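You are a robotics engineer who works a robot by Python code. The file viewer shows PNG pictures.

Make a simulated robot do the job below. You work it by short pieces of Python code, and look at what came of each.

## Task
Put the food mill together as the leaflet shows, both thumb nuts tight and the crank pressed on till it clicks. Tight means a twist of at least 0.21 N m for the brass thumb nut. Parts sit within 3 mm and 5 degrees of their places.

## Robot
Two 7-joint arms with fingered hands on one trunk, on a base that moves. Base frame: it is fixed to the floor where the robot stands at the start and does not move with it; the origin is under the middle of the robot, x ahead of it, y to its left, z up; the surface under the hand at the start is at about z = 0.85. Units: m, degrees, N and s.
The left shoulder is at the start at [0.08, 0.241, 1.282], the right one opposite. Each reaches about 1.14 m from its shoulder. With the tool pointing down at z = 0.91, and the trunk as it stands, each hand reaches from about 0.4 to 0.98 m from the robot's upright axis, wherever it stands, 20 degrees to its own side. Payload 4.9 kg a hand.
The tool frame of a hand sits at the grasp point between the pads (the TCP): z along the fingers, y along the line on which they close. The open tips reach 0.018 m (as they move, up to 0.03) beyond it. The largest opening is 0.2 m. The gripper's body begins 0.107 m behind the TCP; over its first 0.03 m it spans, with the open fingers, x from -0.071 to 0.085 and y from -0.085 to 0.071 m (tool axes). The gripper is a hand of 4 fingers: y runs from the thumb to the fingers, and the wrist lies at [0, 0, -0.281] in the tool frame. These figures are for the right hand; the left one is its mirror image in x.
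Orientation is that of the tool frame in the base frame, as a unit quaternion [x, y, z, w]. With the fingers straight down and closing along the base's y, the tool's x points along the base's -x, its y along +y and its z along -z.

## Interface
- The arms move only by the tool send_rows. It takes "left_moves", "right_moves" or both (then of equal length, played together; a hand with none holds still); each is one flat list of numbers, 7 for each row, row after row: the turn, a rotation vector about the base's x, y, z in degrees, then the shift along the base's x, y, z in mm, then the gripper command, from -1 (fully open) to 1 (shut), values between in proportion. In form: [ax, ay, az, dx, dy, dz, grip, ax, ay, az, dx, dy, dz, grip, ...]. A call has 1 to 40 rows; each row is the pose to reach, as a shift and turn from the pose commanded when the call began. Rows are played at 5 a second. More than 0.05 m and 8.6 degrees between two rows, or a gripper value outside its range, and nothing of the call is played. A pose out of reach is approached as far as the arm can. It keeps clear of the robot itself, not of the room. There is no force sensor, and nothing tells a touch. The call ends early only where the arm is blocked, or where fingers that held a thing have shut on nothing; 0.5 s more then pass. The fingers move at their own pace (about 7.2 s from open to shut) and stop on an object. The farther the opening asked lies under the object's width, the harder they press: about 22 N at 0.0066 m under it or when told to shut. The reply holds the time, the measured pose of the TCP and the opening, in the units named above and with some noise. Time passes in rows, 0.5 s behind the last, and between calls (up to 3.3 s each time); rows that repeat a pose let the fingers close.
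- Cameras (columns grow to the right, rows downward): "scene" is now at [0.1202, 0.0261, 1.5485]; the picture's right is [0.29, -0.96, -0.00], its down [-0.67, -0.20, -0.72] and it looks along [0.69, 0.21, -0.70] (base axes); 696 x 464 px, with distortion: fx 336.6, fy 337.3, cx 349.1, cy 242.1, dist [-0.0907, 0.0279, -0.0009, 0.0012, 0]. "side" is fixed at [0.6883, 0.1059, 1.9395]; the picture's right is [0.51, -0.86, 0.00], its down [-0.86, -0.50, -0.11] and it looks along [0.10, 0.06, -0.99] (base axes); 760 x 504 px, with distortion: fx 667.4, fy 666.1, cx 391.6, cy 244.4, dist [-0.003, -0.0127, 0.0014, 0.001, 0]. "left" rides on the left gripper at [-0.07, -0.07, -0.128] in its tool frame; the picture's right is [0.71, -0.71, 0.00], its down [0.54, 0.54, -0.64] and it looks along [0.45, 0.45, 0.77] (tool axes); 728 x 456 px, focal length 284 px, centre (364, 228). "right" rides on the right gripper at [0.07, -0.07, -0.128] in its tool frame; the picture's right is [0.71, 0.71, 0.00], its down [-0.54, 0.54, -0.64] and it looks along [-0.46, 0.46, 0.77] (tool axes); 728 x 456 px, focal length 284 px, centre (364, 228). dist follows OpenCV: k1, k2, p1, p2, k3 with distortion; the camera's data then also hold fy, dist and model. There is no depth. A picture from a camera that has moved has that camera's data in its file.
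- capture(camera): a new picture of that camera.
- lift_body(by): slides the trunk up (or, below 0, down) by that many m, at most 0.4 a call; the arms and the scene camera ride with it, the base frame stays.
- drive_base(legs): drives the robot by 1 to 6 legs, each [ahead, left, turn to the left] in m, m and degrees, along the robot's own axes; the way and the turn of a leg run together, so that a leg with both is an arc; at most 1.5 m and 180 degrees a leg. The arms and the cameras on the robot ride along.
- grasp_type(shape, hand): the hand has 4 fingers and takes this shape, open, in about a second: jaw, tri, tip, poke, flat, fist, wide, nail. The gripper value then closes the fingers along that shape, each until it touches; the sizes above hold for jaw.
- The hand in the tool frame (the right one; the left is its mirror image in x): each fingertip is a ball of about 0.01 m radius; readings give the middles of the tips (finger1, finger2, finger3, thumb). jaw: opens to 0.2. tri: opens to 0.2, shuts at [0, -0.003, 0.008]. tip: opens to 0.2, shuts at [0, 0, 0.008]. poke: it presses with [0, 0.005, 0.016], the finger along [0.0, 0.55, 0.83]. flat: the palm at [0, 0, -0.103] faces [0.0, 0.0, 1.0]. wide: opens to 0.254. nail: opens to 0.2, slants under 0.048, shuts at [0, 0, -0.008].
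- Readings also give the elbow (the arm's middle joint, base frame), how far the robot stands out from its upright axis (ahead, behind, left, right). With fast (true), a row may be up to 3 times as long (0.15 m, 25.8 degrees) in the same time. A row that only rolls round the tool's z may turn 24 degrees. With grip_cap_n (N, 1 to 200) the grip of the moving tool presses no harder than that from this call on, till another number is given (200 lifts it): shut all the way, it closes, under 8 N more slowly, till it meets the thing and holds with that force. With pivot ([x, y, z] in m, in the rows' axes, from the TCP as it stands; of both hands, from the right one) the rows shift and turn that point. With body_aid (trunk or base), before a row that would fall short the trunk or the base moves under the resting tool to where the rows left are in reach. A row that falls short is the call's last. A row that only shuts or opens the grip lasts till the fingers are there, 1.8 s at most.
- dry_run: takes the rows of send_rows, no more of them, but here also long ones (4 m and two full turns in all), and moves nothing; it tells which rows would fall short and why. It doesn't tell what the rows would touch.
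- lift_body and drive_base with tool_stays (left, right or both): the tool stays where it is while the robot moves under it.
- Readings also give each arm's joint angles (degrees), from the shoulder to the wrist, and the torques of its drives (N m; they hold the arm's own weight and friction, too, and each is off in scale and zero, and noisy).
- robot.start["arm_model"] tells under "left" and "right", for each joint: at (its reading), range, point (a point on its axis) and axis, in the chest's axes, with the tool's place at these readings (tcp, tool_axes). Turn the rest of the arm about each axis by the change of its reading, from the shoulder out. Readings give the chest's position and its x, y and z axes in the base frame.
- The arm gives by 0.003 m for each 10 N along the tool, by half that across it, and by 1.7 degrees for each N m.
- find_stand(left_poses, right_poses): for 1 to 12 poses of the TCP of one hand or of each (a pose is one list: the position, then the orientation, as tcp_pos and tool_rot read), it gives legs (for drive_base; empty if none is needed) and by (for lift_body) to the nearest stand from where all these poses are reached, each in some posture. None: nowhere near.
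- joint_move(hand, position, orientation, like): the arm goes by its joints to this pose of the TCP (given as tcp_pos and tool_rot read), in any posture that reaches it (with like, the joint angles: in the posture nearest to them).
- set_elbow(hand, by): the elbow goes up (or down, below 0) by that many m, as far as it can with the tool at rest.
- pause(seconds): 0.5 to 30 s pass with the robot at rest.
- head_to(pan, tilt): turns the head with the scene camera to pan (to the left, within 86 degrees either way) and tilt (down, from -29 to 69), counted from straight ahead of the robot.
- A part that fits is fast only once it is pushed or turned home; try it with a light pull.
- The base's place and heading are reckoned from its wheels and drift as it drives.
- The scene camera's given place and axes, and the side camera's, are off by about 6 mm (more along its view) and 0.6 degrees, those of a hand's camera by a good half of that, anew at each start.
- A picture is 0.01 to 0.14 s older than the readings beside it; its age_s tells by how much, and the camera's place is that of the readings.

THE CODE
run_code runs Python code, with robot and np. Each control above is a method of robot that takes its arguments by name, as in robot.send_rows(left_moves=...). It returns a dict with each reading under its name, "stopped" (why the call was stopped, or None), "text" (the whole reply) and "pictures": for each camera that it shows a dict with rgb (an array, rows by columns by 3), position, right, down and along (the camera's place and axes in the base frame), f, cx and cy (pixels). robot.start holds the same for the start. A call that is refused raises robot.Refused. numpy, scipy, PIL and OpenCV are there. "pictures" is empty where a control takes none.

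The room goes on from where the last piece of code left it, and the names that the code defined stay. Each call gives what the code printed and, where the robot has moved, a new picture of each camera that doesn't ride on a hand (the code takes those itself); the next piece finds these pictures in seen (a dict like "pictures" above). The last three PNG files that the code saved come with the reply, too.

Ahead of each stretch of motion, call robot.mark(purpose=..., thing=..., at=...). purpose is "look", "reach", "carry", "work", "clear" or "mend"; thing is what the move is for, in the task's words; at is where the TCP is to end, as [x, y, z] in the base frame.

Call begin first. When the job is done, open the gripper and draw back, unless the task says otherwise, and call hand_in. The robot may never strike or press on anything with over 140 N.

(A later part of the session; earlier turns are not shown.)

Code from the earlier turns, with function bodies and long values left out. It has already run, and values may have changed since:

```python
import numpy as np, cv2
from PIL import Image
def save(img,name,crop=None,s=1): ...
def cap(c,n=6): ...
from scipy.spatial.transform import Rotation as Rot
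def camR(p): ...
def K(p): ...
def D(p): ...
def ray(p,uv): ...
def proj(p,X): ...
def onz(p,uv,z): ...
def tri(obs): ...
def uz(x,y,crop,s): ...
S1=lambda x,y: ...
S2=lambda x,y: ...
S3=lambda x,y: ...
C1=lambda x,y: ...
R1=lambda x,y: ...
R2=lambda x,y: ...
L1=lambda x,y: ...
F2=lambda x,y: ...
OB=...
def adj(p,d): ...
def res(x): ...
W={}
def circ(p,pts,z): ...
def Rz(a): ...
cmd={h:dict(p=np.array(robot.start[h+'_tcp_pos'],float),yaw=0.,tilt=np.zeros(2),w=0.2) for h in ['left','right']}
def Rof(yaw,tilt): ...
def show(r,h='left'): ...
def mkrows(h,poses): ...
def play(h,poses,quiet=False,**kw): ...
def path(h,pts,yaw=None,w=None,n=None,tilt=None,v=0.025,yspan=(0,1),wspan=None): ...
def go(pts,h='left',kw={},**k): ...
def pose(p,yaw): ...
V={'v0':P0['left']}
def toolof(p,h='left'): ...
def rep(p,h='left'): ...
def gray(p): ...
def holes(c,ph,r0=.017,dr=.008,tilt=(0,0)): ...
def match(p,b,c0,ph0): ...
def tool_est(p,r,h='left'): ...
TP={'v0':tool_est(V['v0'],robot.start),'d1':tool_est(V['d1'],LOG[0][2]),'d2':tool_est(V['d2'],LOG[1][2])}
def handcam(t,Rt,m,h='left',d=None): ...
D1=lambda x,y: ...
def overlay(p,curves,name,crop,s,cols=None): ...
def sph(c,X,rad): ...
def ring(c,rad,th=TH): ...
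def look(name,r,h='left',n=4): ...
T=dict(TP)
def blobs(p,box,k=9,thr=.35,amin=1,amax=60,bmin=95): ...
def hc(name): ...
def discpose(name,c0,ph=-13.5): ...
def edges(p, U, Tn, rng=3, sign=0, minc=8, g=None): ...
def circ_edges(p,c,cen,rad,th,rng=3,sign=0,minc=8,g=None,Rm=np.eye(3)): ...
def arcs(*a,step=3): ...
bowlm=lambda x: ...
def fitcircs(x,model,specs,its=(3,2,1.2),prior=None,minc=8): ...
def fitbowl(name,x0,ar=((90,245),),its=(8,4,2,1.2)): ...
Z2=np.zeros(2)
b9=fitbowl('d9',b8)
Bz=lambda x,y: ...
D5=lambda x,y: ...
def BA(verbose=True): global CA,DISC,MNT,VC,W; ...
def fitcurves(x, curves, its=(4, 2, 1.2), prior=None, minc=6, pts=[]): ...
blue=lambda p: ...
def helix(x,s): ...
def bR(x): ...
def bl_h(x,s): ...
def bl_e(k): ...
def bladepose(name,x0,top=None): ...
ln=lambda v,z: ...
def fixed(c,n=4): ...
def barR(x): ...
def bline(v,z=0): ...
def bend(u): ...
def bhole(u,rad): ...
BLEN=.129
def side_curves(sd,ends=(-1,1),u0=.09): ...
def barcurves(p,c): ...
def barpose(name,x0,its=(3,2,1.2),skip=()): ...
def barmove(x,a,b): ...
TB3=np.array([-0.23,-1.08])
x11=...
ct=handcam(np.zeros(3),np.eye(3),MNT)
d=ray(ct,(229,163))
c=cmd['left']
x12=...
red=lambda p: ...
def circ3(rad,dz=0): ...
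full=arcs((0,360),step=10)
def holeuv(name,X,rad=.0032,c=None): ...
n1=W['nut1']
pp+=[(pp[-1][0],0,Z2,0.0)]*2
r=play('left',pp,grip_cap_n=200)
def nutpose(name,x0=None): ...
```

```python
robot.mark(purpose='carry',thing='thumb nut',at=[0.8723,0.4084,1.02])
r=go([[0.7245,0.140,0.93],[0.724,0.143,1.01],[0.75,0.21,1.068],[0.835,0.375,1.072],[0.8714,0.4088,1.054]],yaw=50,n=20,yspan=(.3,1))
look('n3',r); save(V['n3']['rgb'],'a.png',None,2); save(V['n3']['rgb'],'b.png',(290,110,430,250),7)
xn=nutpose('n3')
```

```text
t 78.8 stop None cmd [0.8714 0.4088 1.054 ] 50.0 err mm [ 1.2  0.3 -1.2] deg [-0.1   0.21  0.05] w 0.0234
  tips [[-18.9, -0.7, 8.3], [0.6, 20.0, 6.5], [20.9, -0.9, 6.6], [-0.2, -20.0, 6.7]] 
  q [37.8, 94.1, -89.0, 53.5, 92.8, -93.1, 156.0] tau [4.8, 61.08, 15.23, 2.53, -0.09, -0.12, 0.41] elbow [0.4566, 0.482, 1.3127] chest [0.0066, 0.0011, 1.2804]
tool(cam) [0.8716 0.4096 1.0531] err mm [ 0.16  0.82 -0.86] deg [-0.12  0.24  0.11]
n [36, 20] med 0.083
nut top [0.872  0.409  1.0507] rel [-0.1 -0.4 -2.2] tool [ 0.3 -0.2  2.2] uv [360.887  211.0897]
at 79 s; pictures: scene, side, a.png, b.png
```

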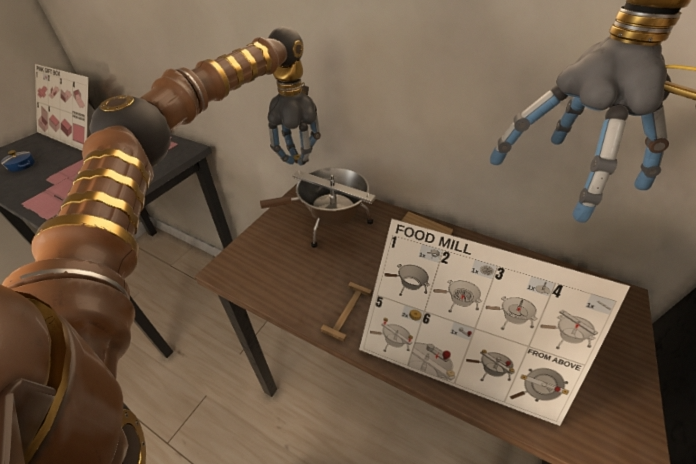

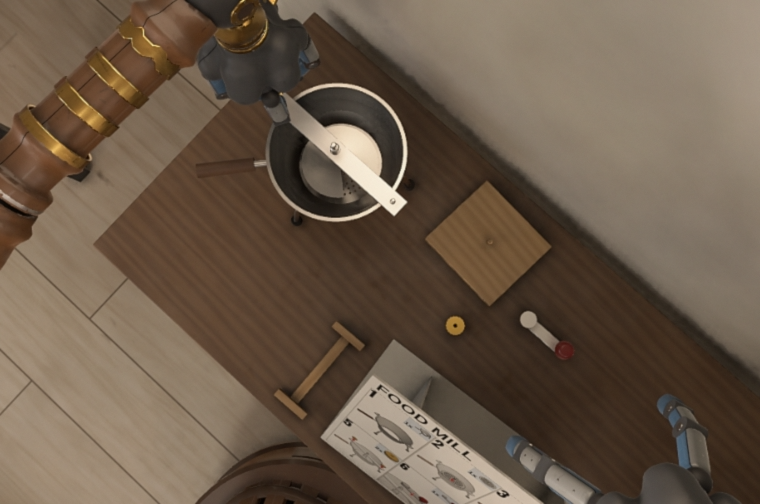

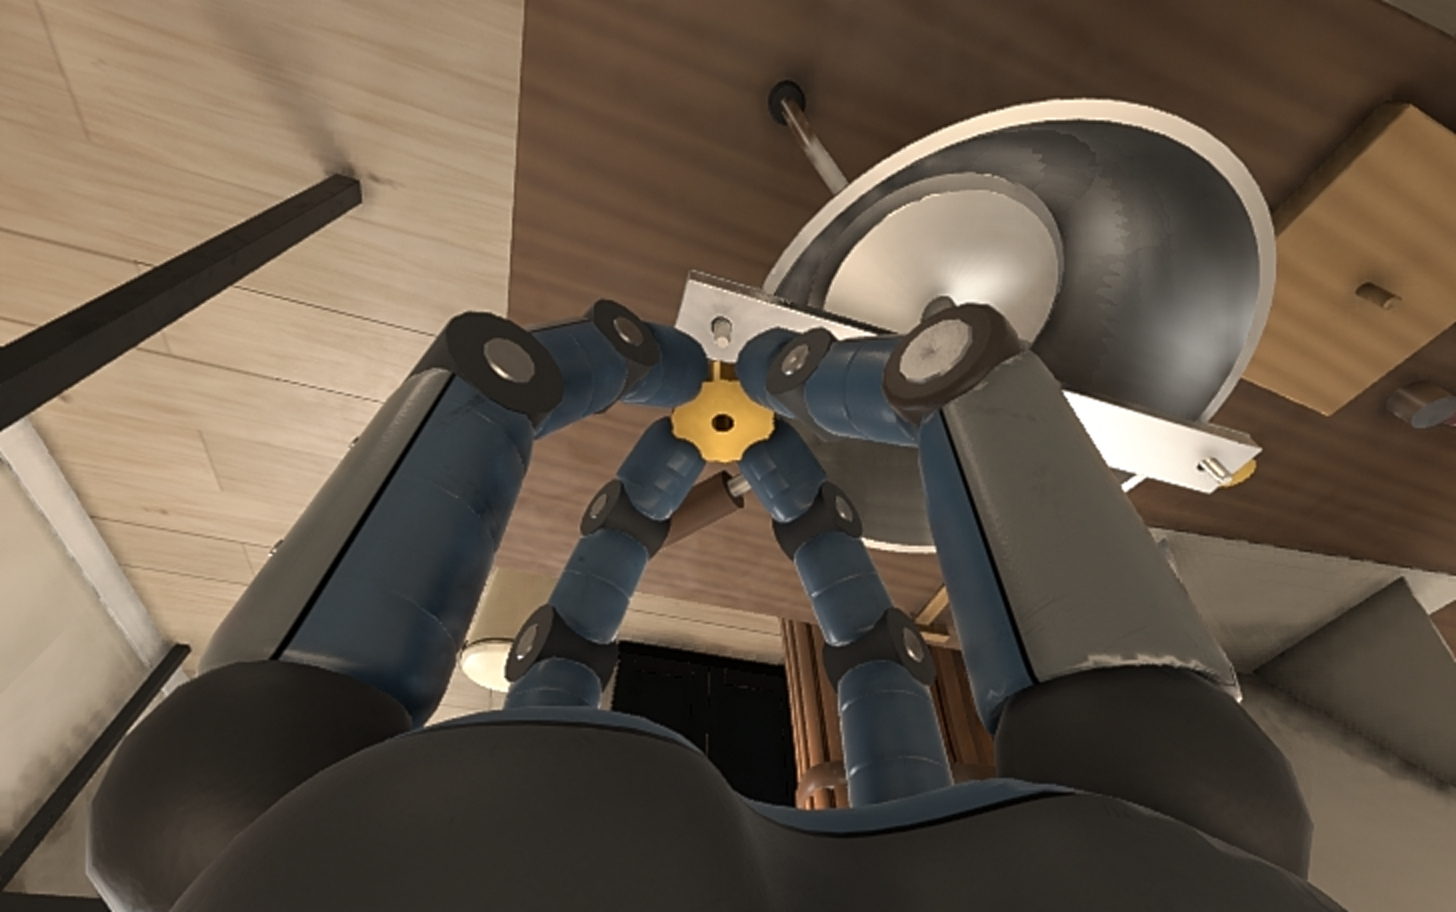

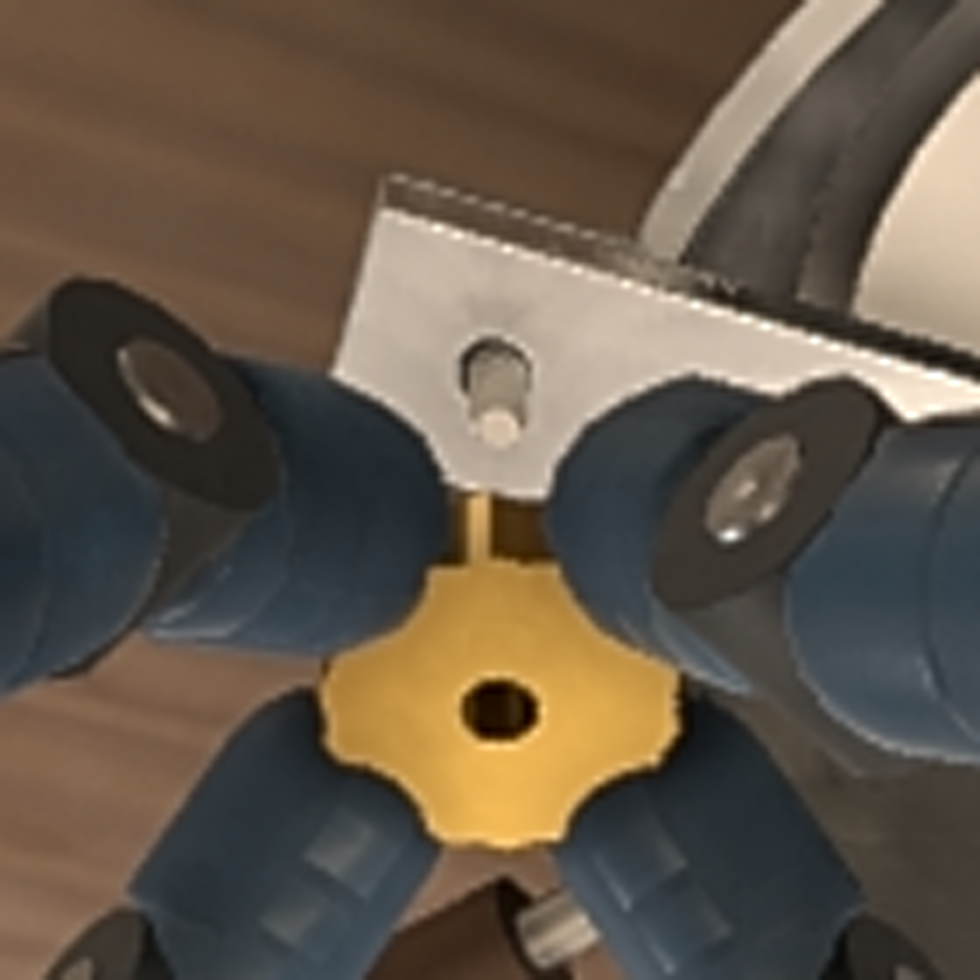

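```python
OB['studL']['n3']=uz(499,428,(290,110),7)
bn=fitbowl('n3',b9,ar=((-85,60),)); st=onz(hc('n3'),OB['studL']['n3'],bn[2]+.0196); print(st,'stud-nut',(st-xn)*1e3,'from bowl',bn+.1117*np.array([np.cos(np.radians(78.1)),np.sin(np.radians(78.1)),0]))
d=st-xn
assert np.linalg.norm(d[:2])<.002
SL=cmd['left']['p'][:2]+d[:2]*.8
r=go([[*SL,1.034],[*SL,1.0205]],n=6)
look('n4',r); xn=nutpose('n4'); bn=fitbowl('n4',b9,ar=((-85,60),)); print('nut top over rim',(xn-bn)*1e3)
save(V['n4']['rgb'],'b.png',(290,110,430,250),5)
```

```text
n 94 med 0.076
bowl [0.8489 0.2996 0.9847]
[0.8722 0.4094 1.0043] stud-nut [  0.2535   0.4228 -46.4849] from bowl [0.872  0.4089 0.9847]
t 80.4 stop None cmd [0.8716 0.4091 1.0205] 50.0 err mm [-0.5 -0.7 -0. ] deg [-0.1   0.21  0.05] w 0.0234
  tips [[-18.4, 0.0, 8.0], [0.6, 20.0, 6.5], [20.9, -0.9, 6.6], [-0.2, -20.0, 6.7]] 
  q [38.1, 92.3, -90.7, 54.1, 92.5, -90.6, 156.2] tau [5.25, 60.21, 15.32, 2.67, 0.08, -0.21, 0.23] elbow [0.4577, 0.4815, 1.2987] chest [0.0076, 0.0006, 1.2815]
tool(cam) [0.8723 0.4092 1.0214] err mm [0.72 0.07 0.88] deg [-0.16  0.26  0.17]
n [36, 22] med 0.083
nut top [0.8709 0.4083 1.0179] rel [-0.8 -0.5 -3.1] tool [0.9 0.3 3.1] uv [360.9889 211.1415]
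n 82 med 0.086
bowl [0.8485 0.2985 0.9853]
nut top over rim [ 22.4553 109.8313  32.5365]
at 80 s; pictures: scene, side, b.png
```

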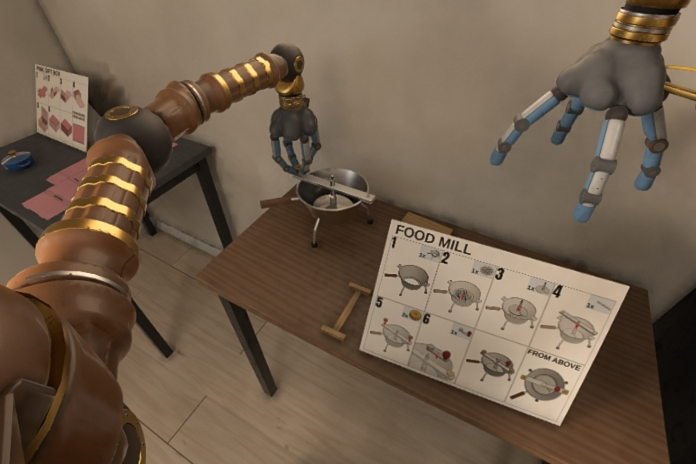

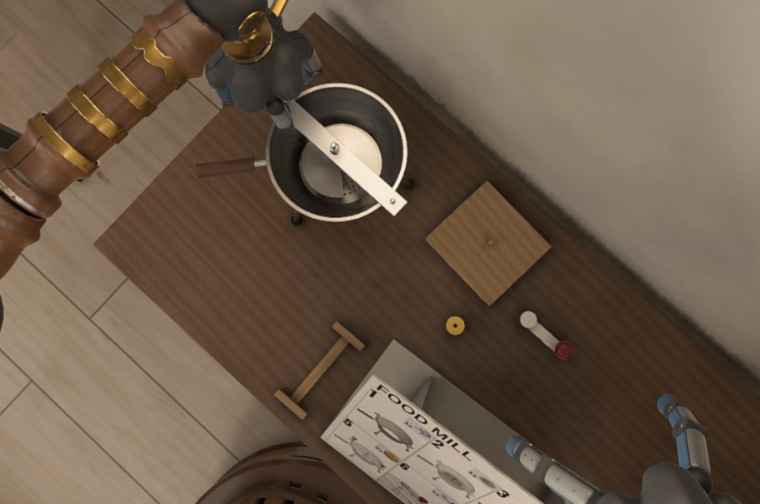

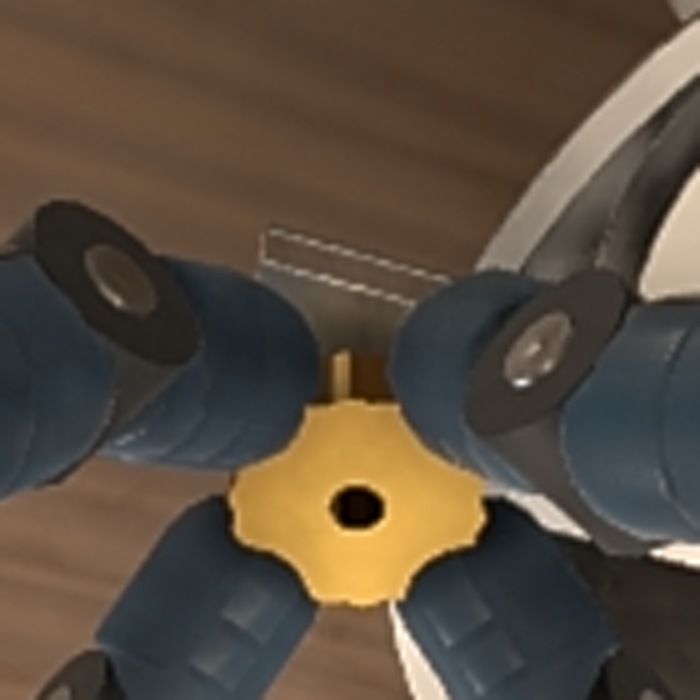

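```python
import io,contextlib
def quiet(f,*a,**k):
    with contextlib.redirect_stdout(io.StringIO()): return f(*a,**k)
NN=[0]
def nutstate(r,ref=(60.8,15.3),ar=((-85,60),),fit=True):
    NN[0]+=1;nm='s%d'%NN[0];quiet(look,nm,r,n=2);ta=r['left_joint torques']
    F=-((ta[1]-ref[0])*.72/.75**2+(ta[2]-ref[1])*.33/.5**2)/(.72**2/.75**2+.33**2/.5**2)
    x=quiet(nutpose,nm);c=cmd['left'];e=(Rot.from_matrix(T[nm][1])*Rof(c['yaw'],c['tilt']).inv()).as_rotvec(degrees=True)
    s='%s cmdz %.1f yaw %.0f F %.1f tau7 %.2f err %s rot %s uv %s w %.1f q7 %.0f'%(nm,c['p'][2]*1e3,c['yaw'],F,ta[6],np.round((T[nm][0]-c['p'])*1e3,1),np.round(e,2),np.round(proj(hc(nm),x),2),r['left_width']*1e3,r['left_joint angles'][6])
    if fit:
        b=quiet(fitbowl,nm,b9,ar=ar);s+=' tcp-rim %s'%np.round((T[nm][0]-b)*1e3,1)
    print(s,'tau',ta[:4]);return F,nm
for z in [1.0185,1.0165,1.0145]:
    r=go([[*SL,z]],n=1,kw=dict(quiet=True));F,nm=nutstate(r)
    if F>2.5: break
save(V[nm]['rgb'],'b.png',(290,110,430,250),5)
```

```text
s1 cmdz 1018.5 yaw 50 F 1.5 tau7 0.41 err [1.  0.7 0.2] rot [-0.15  0.26  0.1 ] uv [360.99 211.15] w 23.4 q7 156 tcp-rim [ 23.2 110.2  33.3] tau [4.82, 59.66, 14.83, 3.23]
s2 cmdz 1016.5 yaw 50 F 1.8 tau7 0.35 err [ 0.4  0.1 -0.6] rot [-0.14  0.17  0.1 ] uv [360.9  211.15] w 23.3 q7 156 tcp-rim [ 23.7 110.4  30.8] tau [4.04, 60.16, 14.12, 3.53]
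s3 cmdz 1014.5 yaw 50 F 6.1 tau7 0.35 err [0.4 0.  1.3] rot [-0.19  0.11  0.17] uv [360.79 211.2 ] w 23.4 q7 156 tcp-rim [ 23.6 110.3  30.5] tau [3.06, 56.12, 13.59, 3.0]
at 82 s; pictures: scene, side, b.png
```

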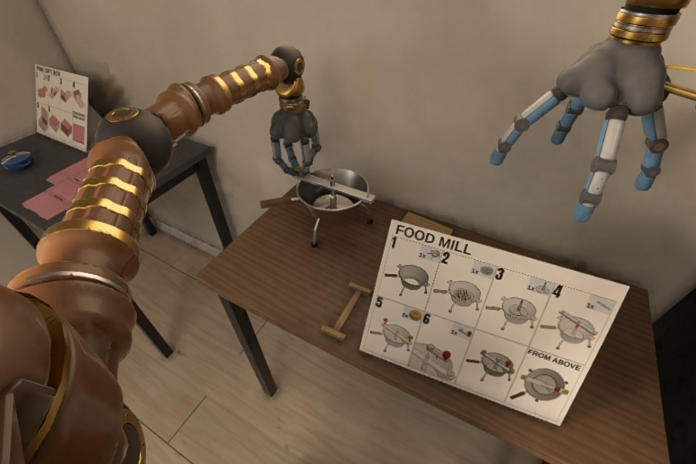

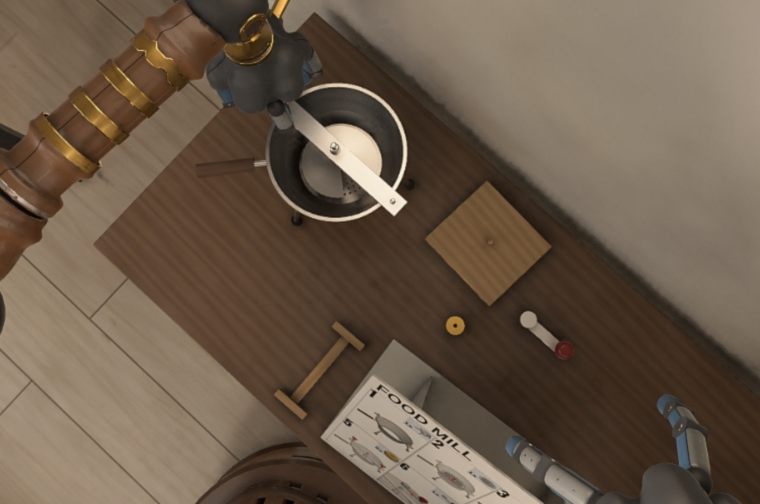

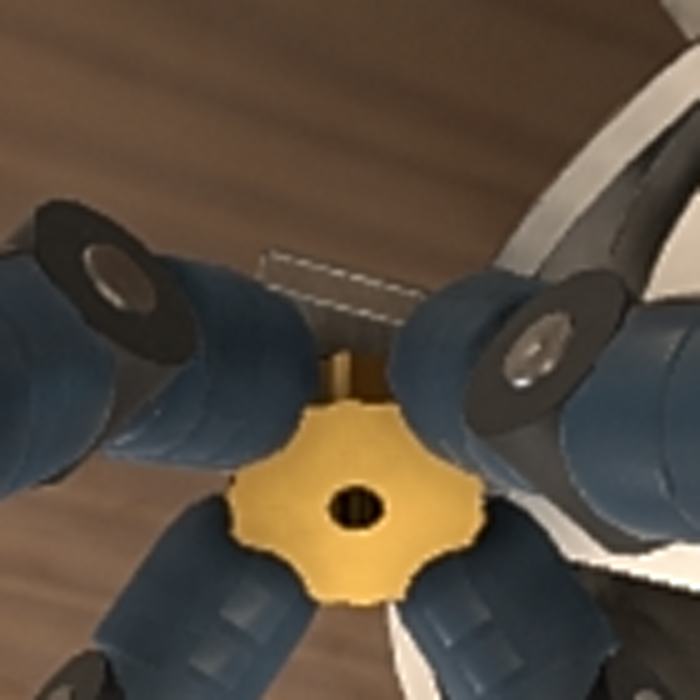

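```python
poly=np.array([(60,912),(70,780),(180,660),(345,430),(410,350),(455,300),(530,312),(600,288),(690,320),(760,320),(830,320),(900,320),(960,292),(1040,340),(1260,680),(1330,820),(1400,912)])//2
HMASK=cv2.fillPoly(np.zeros((456,728),np.uint8),[poly.astype(np.int32)],1)
BOWL=np.array([.8491,.299,.9855])
def fitbowl2(name,its=(7,4,2,1.2)):
    c=hc(name);sp=[]
    for i,(rad,sg) in enumerate([(.1034,1),(.0981,-1)]):
        th=arcs((90,246),(270,426),step=2);U=proj(c,ring(BOWL,rad,th));ok=(U[:,0]>9)&(U[:,0]<718)&(U[:,1]>9)&(U[:,1]<446)
        ok[ok]=HMASK[U[ok,1].astype(int),U[ok,0].astype(int)]==0
        if ok.sum()<12: return None
        sp.append((V[name],c,i,th[ok],sg))
    return quiet(fitcircs,BOWL.copy(),lambda x:[(x,.1034),(x,.0981)],sp,its=its)[0]
def sidebar(ends,x0=None):
    sd=fixed('side',2);x0=np.r_[.8491,.299,.9935,0,0,np.radians(78.1)] if x0 is None else x0
    return quiet(fitcurves,x0,side_curves(sd,ends=ends,u0=.03)[:2]+[(sd,sd,bend(e*BLEN),np.linspace(-.011,.011,10),0) for e in ends],prior=lambda x:np.r_[(x[2]-.9935)*1e4,x[3:5]*1e3])
def nutstate(r,ref=(60.8,15.3),ends=(-1,)):
    NN[0]+=1;nm='s%d'%NN[0];quiet(look,nm,r,n=2);ta=r['left_joint torques']
    F=-((ta[1]-ref[0])*.72/.75**2+(ta[2]-ref[1])*.33/.5**2)/(.72**2/.75**2+.33**2/.5**2)
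    x=quiet(nutpose,nm);c=cmd['left'];e=(Rot.from_matrix(T[nm][1])*Rof(c['yaw'],c['tilt']).inv()).as_rotvec(degrees=True)
    s='%s cmdz %.1f yaw %.0f F %.1f tau7 %.2f err %s rot %s uv %s w %.1f q7 %.0f'%(nm,c['p'][2]*1e3,c['yaw'],F,ta[6],np.round((T[nm][0]-c['p'])*1e3,1),np.round(e,2),np.round(proj(hc(nm),x),2),r['left_width']*1e3,r['left_joint angles'][6])
    b=fitbowl2(nm)
    if b is not None: s+=' tcp-rim %s'%np.round((T[nm][0]-b)*1e3,1)
    xs=sidebar(ends);tp=np.array(r['left_fingertips'])*1e3
    s+='\n    mill %s %.2f tipz %.1f tiptan %.1f'%(np.round(xs[:2]*1e3,1),np.degrees(xs[5]),tp[:,2].mean(),(-tp[0,1]-tp[1,0]+tp[2,1]+tp[3,0])/4)
    print(s,'tau',ta[:6]);return F,nm
def turn(by,dz=0,dxy=(0,0),step=20,w=None,**kw):
    c=cmd['left'];n=int(np.ceil(abs(by)/step));w=c['w'] if w is None else w
    s_=np.arange(1,n+1)/n
    if n>=4: s_=np.cumsum(np.r_[.5,np.ones(n-1),.5])/n
    return play('left',[(c['p']+np.r_[dxy,dz]*s,c['yaw']+by*s,Z2,w) for s in s_],quiet=True,**kw)
robot.mark(purpose='work',thing='thumb nut',at=[0.872,0.409,1.011])
r=turn(-120,-.0002,(-.0004,-.0005));F,nm=nutstate(r)
save(V[nm]['rgb'],'a.png',None,1.5)
```

```text
s4 cmdz 1014.3 yaw -70 F 5.6 tau7 0.31 err [0.6 0.1 1.7] rot [-0.12 -0.11 -0.08] uv [360.13 211.49] w 23.8 q7 36 tcp-rim [ 22.9 109.2  30.5]
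    mill [848.6 300.9] 78.26 tipz 7.2 tiptan -0.2 tau [4.22, 57.21, 13.03, 3.36, 0.18, -0.59]
at 84 s; pictures: scene, side, a.png
```

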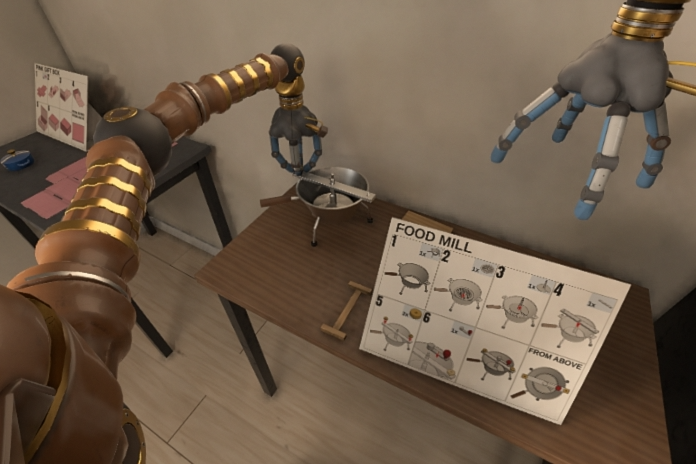

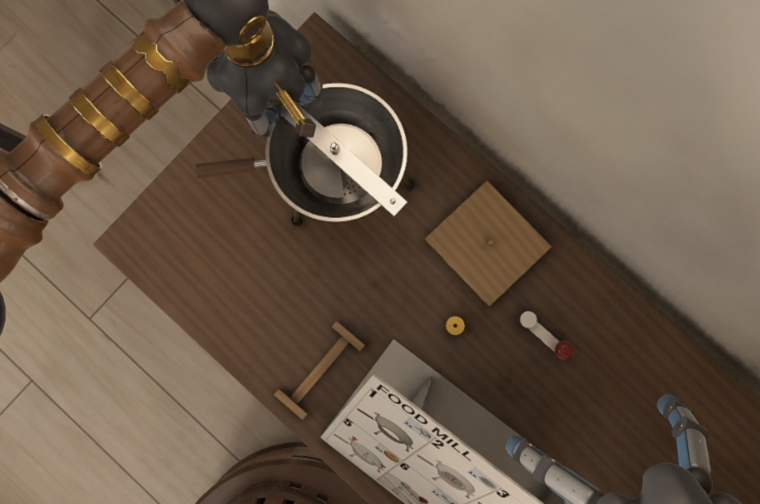

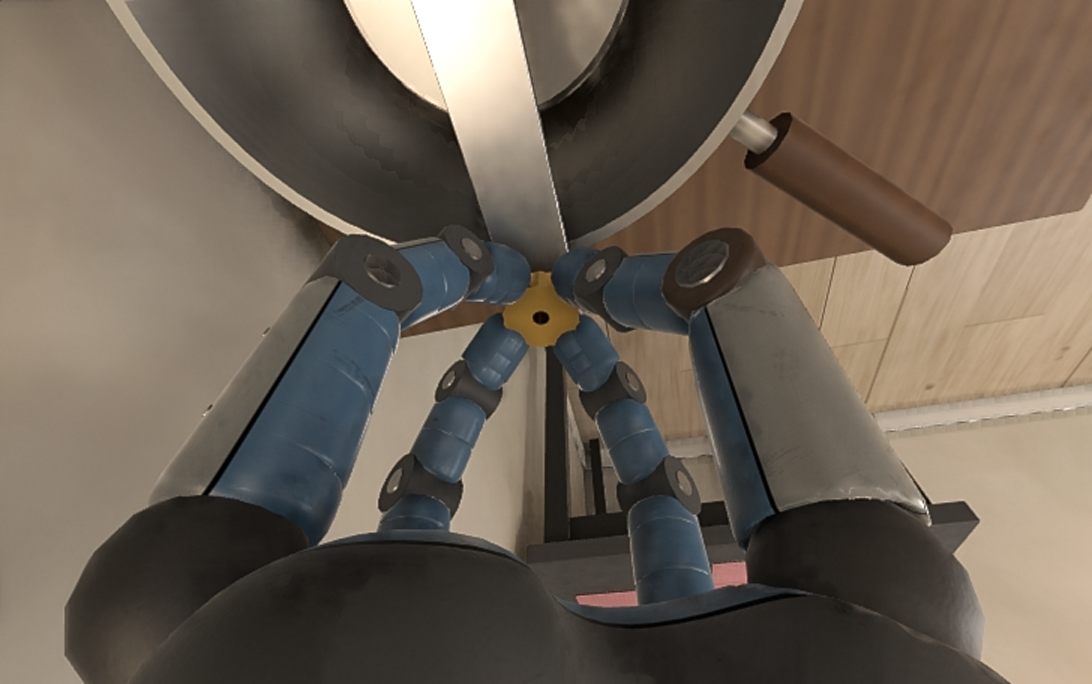

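```python
r=turn(-200,-.0004);F,nm=nutstate(r)
save(V[nm]['rgb'],'a.png',None,1.5)
```

```text
s5 cmdz 1013.9 yaw -270 F 6.2 tau7 0.26 err [1.1 1.2 0.4] rot [ 0.11  0.14 -0.48] uv [360.21 211.25] w 23.8 q7 -164
    mill [848.6 300.9] 78.26 tipz 7.3 tiptan 0.1 tau [3.54, 55.53, 14.05, 3.77, 0.53, -0.19]
at 86 s; pictures: scene, side, a.png
```

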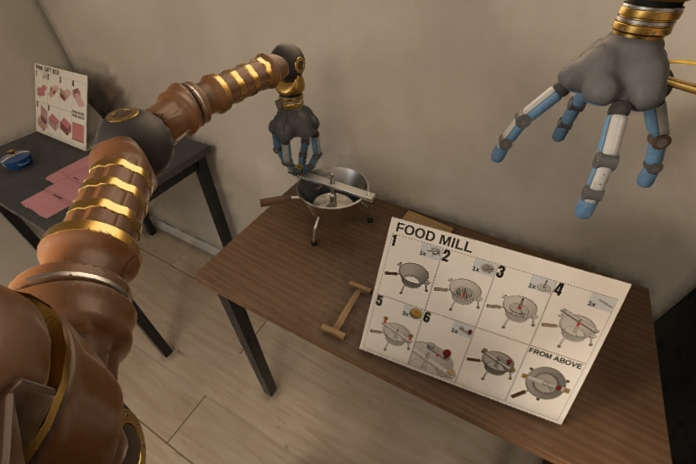

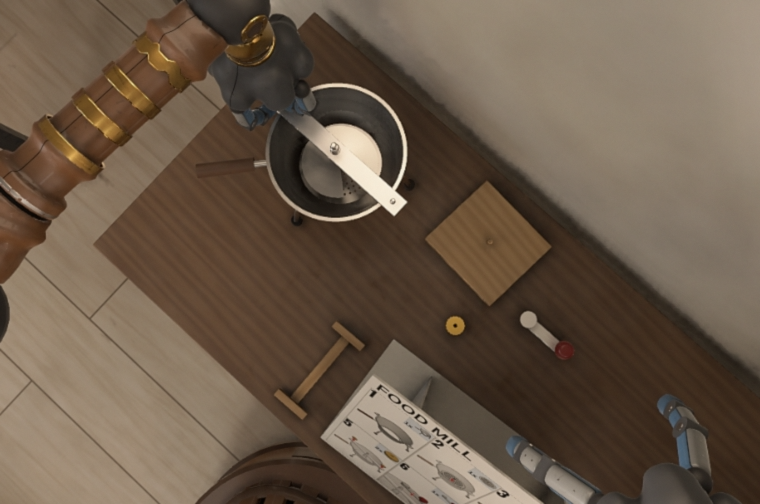

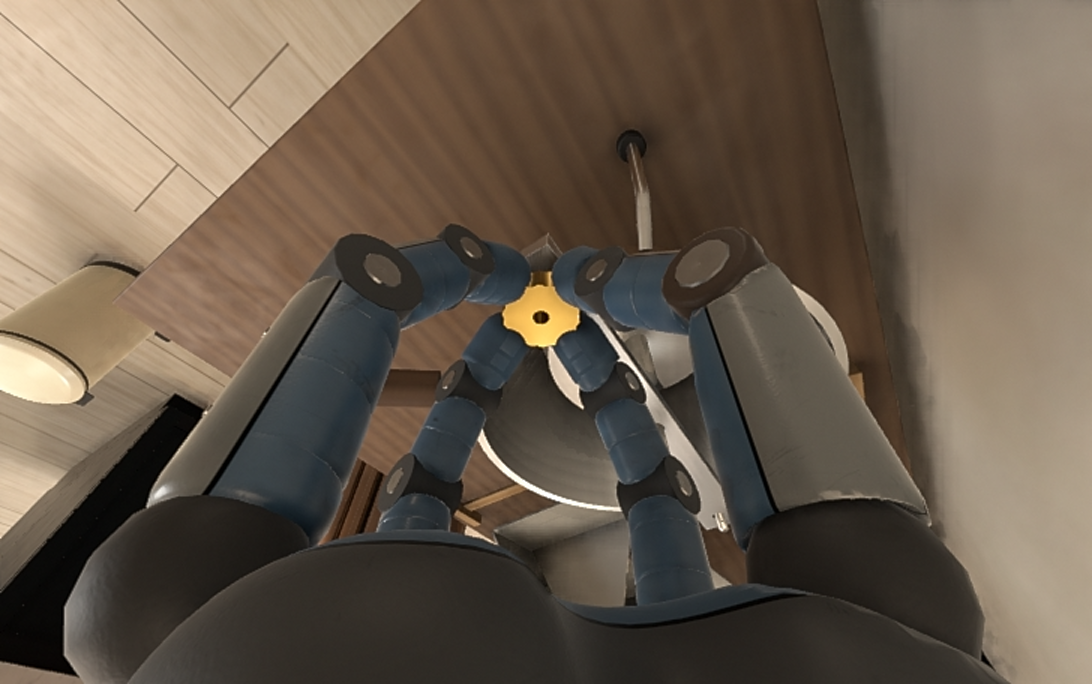

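```python
def rewind(to,z,xy=None,w=0.042):
    c=cmd['left'];by=to-c['yaw'];n=int(np.ceil(abs(by)/23));s_=np.cumsum(np.r_[.5,np.ones(n-1),.5])/n
    p1=np.r_[c['p'][:2] if xy is None else xy,z]
    return play('left',[(c['p'],c['yaw'],Z2,w)]+[(c['p']+(p1-c['p'])*s,c['yaw']+by*s,Z2,w) for s in s_],quiet=True)
def nutheight(nm,e=1):
    b=fitbowl2(nm);c=hc(nm);x=quiet(nutpose,nm);uv=quiet(holeuv,nm,x,.0031);d=ray(c,uv)
    s=b[:2]+e*.112*np.array([np.cos(np.radians(78.15)),np.sin(np.radians(78.15))]);t=(s-c['position'][:2])@d[:2]/(d[:2]@d[:2]);X=c['position']+t*d
    print('nut top over rim %.2f (size fit %.2f), below tcp %.2f, tcp-stud'%((X[2]-b[2])*1e3,(x[2]-b[2])*1e3,(T[nm][0][2]-X[2])*1e3),np.round((T[nm][0]-X)[:2]*1e3,1));return X,b
nutheight('s3');nutheight('s4')
r=rewind(55,1.0152);F,nm=nutstate(r);X,b=nutheight(nm)
save(V[nm]['rgb'],'a.png',(290,130,430,260),6)
```

```text
nut top over rim 27.69 (size fit 27.04), below tcp 2.77, tcp-stud [0.6 0.4]
nut top over rim 28.27 (size fit 26.97), below tcp 2.20, tcp-stud [-0.2 -0.3]
s6 cmdz 1015.2 yaw 55 F 0.1 tau7 0.29 err [-0.3  0.5 -0.7] rot [0.12 0.44 0.04] uv [359.32 210.03] w 43.6 q7 161 tcp-rim [ 22.7 109.1  29.1]
    mill [848.5 300.9] 78.30 tipz 8.1 tiptan -0.1 tau [4.63, 61.42, 14.59, 3.27, -0.05, -0.08]
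nut top over rim 26.47 (size fit 27.17), below tcp 2.60, tcp-stud [-0.2 -0.6]
at 91 s; pictures: scene, side, a.png
```

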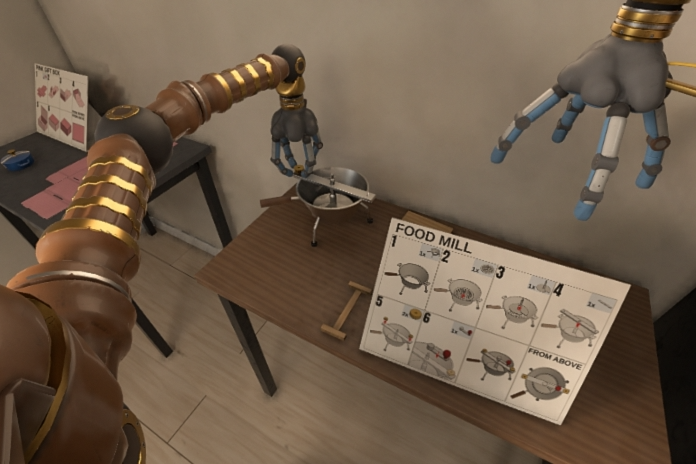

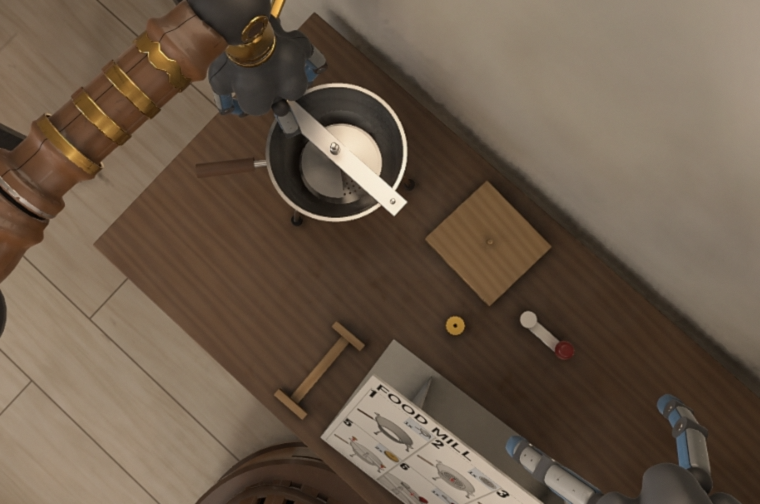

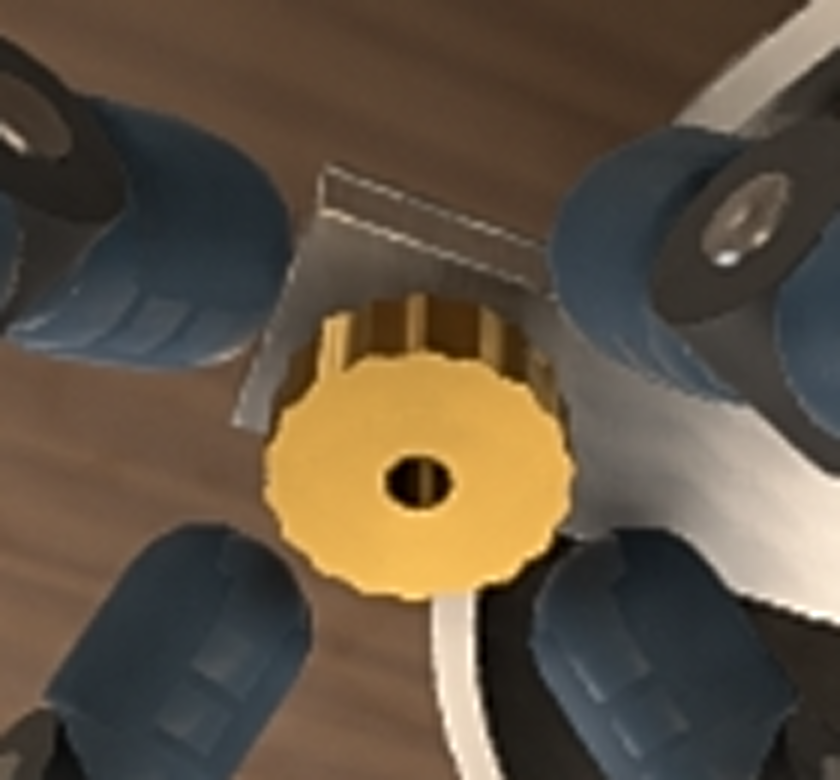

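```python
def grip(dxy=(0,0),dz=0,**kw):
    c=cmd['left'];return play('left',[(c['p']+np.r_[dxy,dz],c['yaw'],Z2,0.0)]*2,quiet=True,**kw)
r=grip((0,.0003));F,nm=nutstate(r)
for k in range(2):
    r=turn(-163,-.00055);F,nm=nutstate(r)
    if r['left_joint torques'][6]<.15: break
else:
    r=rewind(55,1.0143);F,nm=nutstate(r);X,b=nutheight(nm)
save(V[nm]['rgb'],'a.png',(290,130,430,260),5)
```

```text
s7 cmdz 1015.2 yaw 55 F -0.1 tau7 0.38 err [-0.3  0.3 -1.4] rot [ 0.1   0.32 -0.26] uv [360.09 211.07] w 25.2 q7 161 tcp-rim [ 22.9 109.7  28.5]
    mill [848.6 300.9] 78.26 tipz 7.0 tiptan 0.1 tau [4.65, 61.68, 14.55, 2.55, 0.08, -0.25]
s8 cmdz 1014.7 yaw -108 F -1.9 tau7 0.45 err [ 0.8  0.7 -1.7] rot [-0.14 -0.08 -0.35] uv [360.05 211.55] w 24.9 q7 -2 tcp-rim [ 22.9 110.   28.5]
    mill [848.5 301. ] 78.43 tipz 7.2 tiptan 0.1 tau [4.71, 62.47, 15.64, 3.77, 0.24, -0.54]
s9 cmdz 1014.1 yaw -271 F -4.0 tau7 0.34 err [-0.4 -0.5 -1.2] rot [-0.11  0.13 -0.1 ] uv [359.85 211.19] w 24.8 q7 -165
    mill [848.4 301. ] 78.48 tipz 7.4 tiptan 0.5 tau [4.7, 62.73, 17.5, 3.34, -0.5, 0.19]
s10 cmdz 1014.3 yaw 55 F -1.1 tau7 0.19 err [-0.3 -0.4 -0.3] rot [-0.03  0.11  0.1 ] uv [359.85 210.01] w 42.9 q7 162 tcp-rim [ 22.4 109.6  28.5]
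    mill [848.5 301. ] 78.46 tipz 7.9 tiptan 0.1 tau [4.06, 60.97, 16.26, 1.76, 0.09, -0.28]
nut top over rim 26.17 (size fit 26.14), below tcp 2.29, tcp-stud [-0.6 -0.3]
at 103 s; pictures: scene, side, a.png
```

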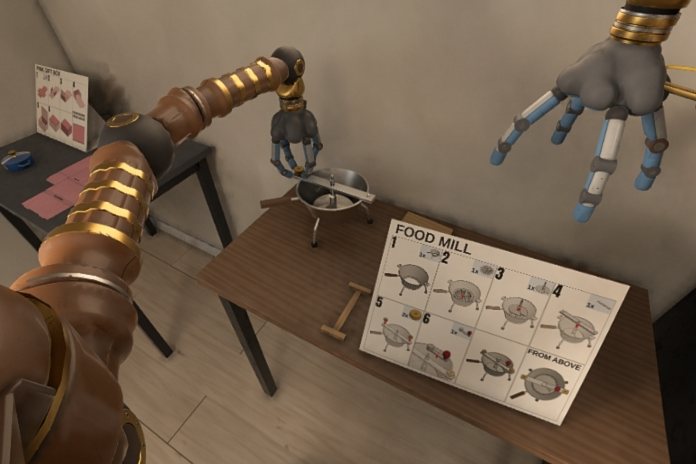

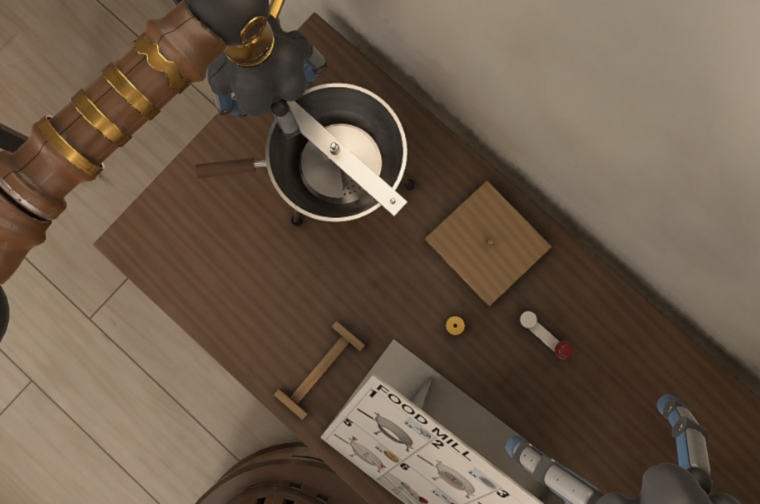

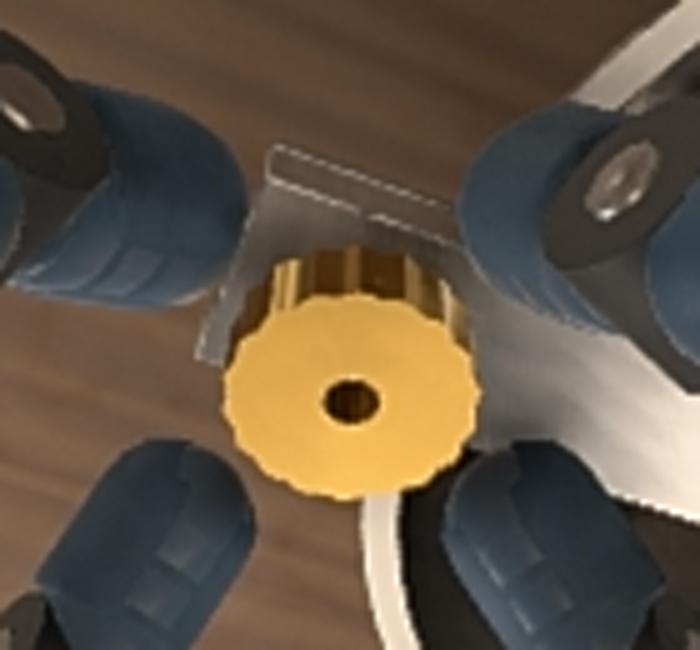

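```python
def tiptan(r):
    tp=np.array(r['left_fingertips'])*1e3;return (-tp[0,1]-tp[1,0]+tp[2,1]+tp[3,0])/4
r=grip((.0002,.0001));F,nm=nutstate(r)
for k in range(3):
    r=turn(-109,-.0005);F,nm=nutstate(r)
    if r['left_joint torques'][6]<.15 or abs(tiptan(r))>1: break
else:
    r=rewind(55,1.0134);F,nm=nutstate(r);X,b=nutheight(nm)
save(V[nm]['rgb'],'a.png',(290,130,430,260),5)
```

```text
s11 cmdz 1014.3 yaw 55 F -6.0 tau7 0.30 err [ 0.3 -0.5 -0.2] rot [ 0.03 -0.04 -0.19] uv [359.21 211.9 ] w 22.6 q7 161 tcp-rim [ 23.3 109.4  27.8]
    mill [848.5 301. ] 78.44 tipz 8.2 tiptan 0.1 tau [6.12, 65.39, 17.01, 2.38, -0.39, 0.35]
s12 cmdz 1013.8 yaw -54 F -5.2 tau7 0.44 err [ 0.3  0.8 -0.8] rot [-0.15  0.19  0.07] uv [358.86 211.65] w 22.4 q7 52 tcp-rim [ 22.6 109.8  27.8]
    mill [848.5 300.5] 78.10 tipz 7.7 tiptan 1.4 tau [2.42, 64.39, 17.21, 3.75, 0.51, 0.05]
at 107 s; pictures: scene, side, a.png
```

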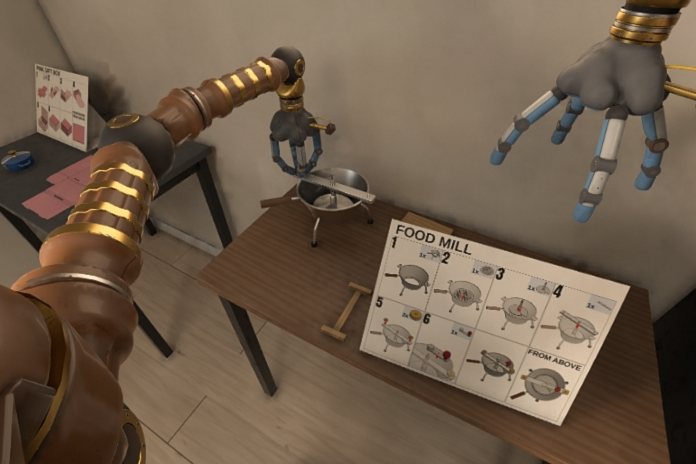

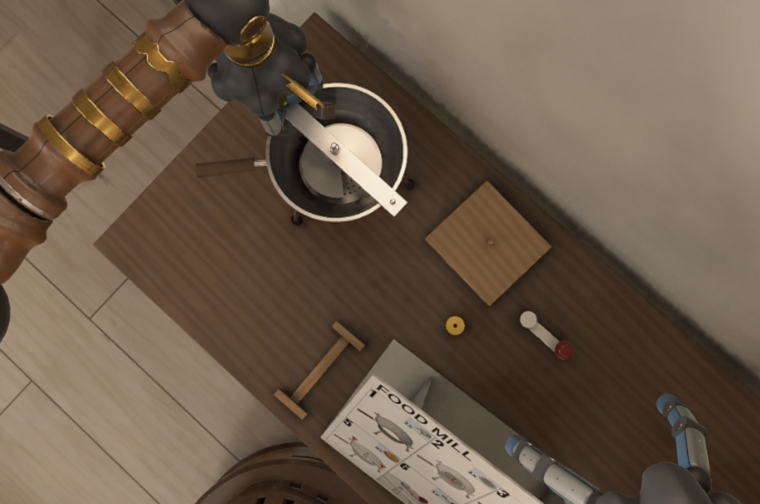

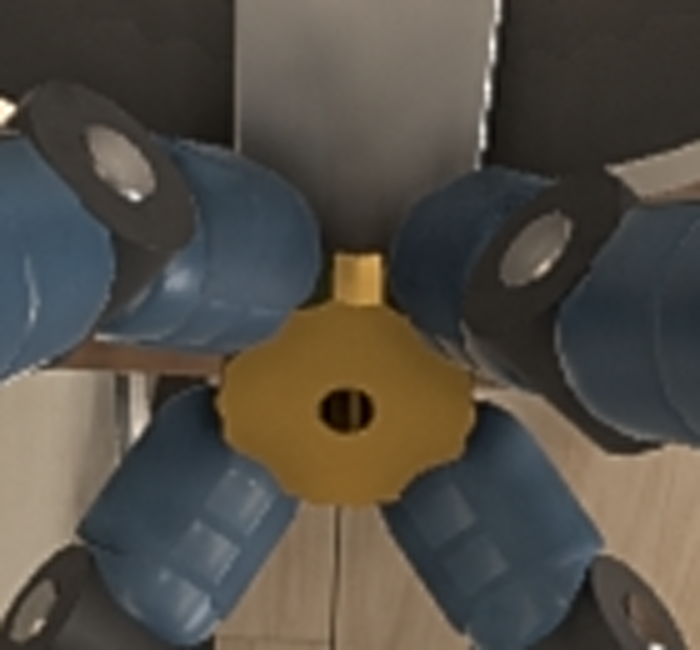

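```python
print(np.round(np.array(r['left_fingertips'])*1e3,1).tolist())
def tile(names,name='a.png',crop=(315,155,405,255),s=5):
    x0,y0,x1,y1=crop;Image.fromarray(np.hstack([cv2.resize(np.ascontiguousarray(V[n]['rgb'][y0:y1,x0:x1]),None,fx=s,fy=s,interpolation=cv2.INTER_CUBIC) for n in names])).save(name)
r=turn(-24,-.0018,step=8);F,nm=nutstate(r)
print(np.round(np.array(r['left_fingertips'])*1e3,1).tolist())
tile(['s11','s12',nm])
```

```text
[[-21.0, -1.4, 8.0], [-2.3, 20.4, 7.4], [20.8, 1.0, 7.0], [0.9, -20.2, 8.3]]
s13 cmdz 1012.0 yaw -78 F -0.2 tau7 0.22 err [0.5 0.4 1.2] rot [-0.1  -0.3  -0.08] uv [359.18 212.53] w 22.6 q7 29 tcp-rim [ 22.6 109.6  27.6]
    mill [848.7 300.7] 78.12 tipz 7.6 tiptan 0.2 tau [2.07, 60.49, 15.85, 4.59, 0.69, -0.45]
[[-20.3, -0.3, 8.1], [0.5, 19.6, 6.9], [19.3, 0.2, 7.0], [0.9, -20.2, 8.3]]
at 109 s; pictures: scene, side, a.png
```

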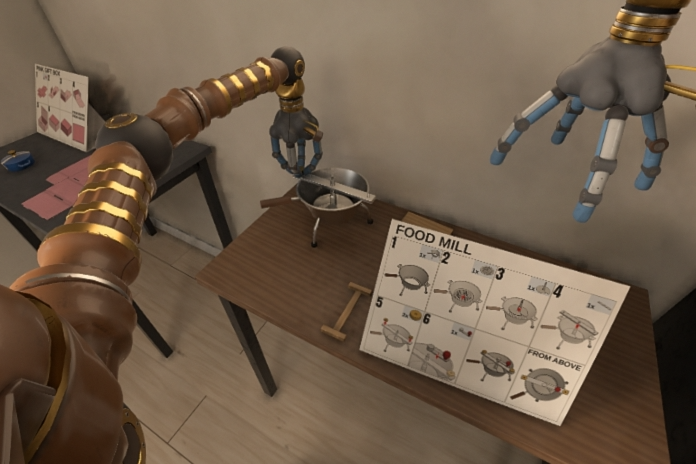

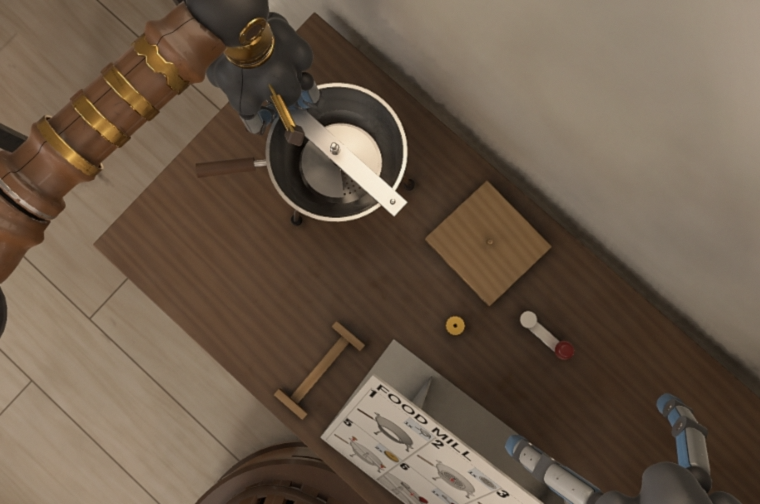

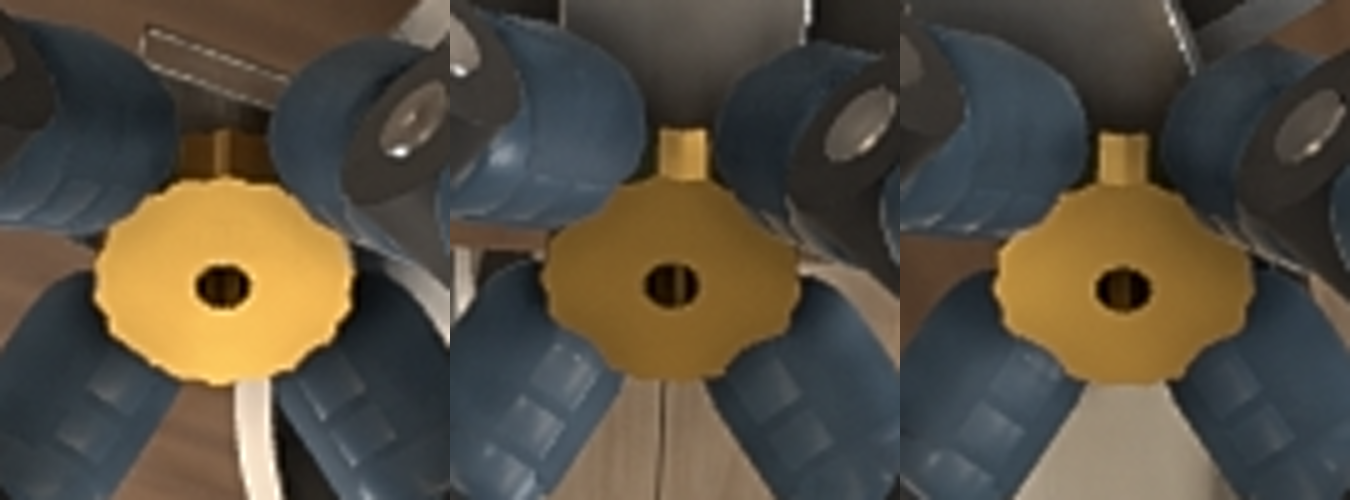

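```python
nms=[]
for k in range(3):
    r=turn(-64,-.0003);F,nm=nutstate(r);nms.append(nm)
    if abs(r['left_joint torques'][6]-.34)>.2 or tiptan(r)<-1.2: break
tile(nms)
```

```text
s14 cmdz 1011.7 yaw -142 F -1.0 tau7 0.37 err [ 0.7 -0.1  1.1] rot [ 0.02 -0.24 -0.09] uv [359.91 212.59] w 22.6 q7 -35 tcp-rim [ 22.8 110.2  28.5]
    mill [848.7 300.6] 78.11 tipz 7.6 tiptan -0.1 tau [2.39, 61.13, 16.05, 3.7, 0.67, -0.27]
s15 cmdz 1011.4 yaw -206 F 0.6 tau7 0.46 err [ 1.8 -0.3  1.2] rot [-0.08  0.02 -0.01] uv [359.72 212.14] w 22.7 q7 -100
    mill [848.8 300.8] 78.08 tipz 7.4 tiptan 0.6 tau [2.54, 59.55, 15.91, 4.66, 0.84, -0.44]
s16 cmdz 1011.1 yaw -270 F -1.7 tau7 0.35 err [ 1.6 -0.7  1.4] rot [ 0.28 -0.15  0.09] uv [359.56 212.07] w 22.8 q7 -163
    mill [848.6 300.3] 78.09 tipz 7.4 tiptan 0.6 tau [3.06, 61.89, 16.01, 5.24, 0.74, -0.55]
at 113 s; pictures: scene, side, a.png
```

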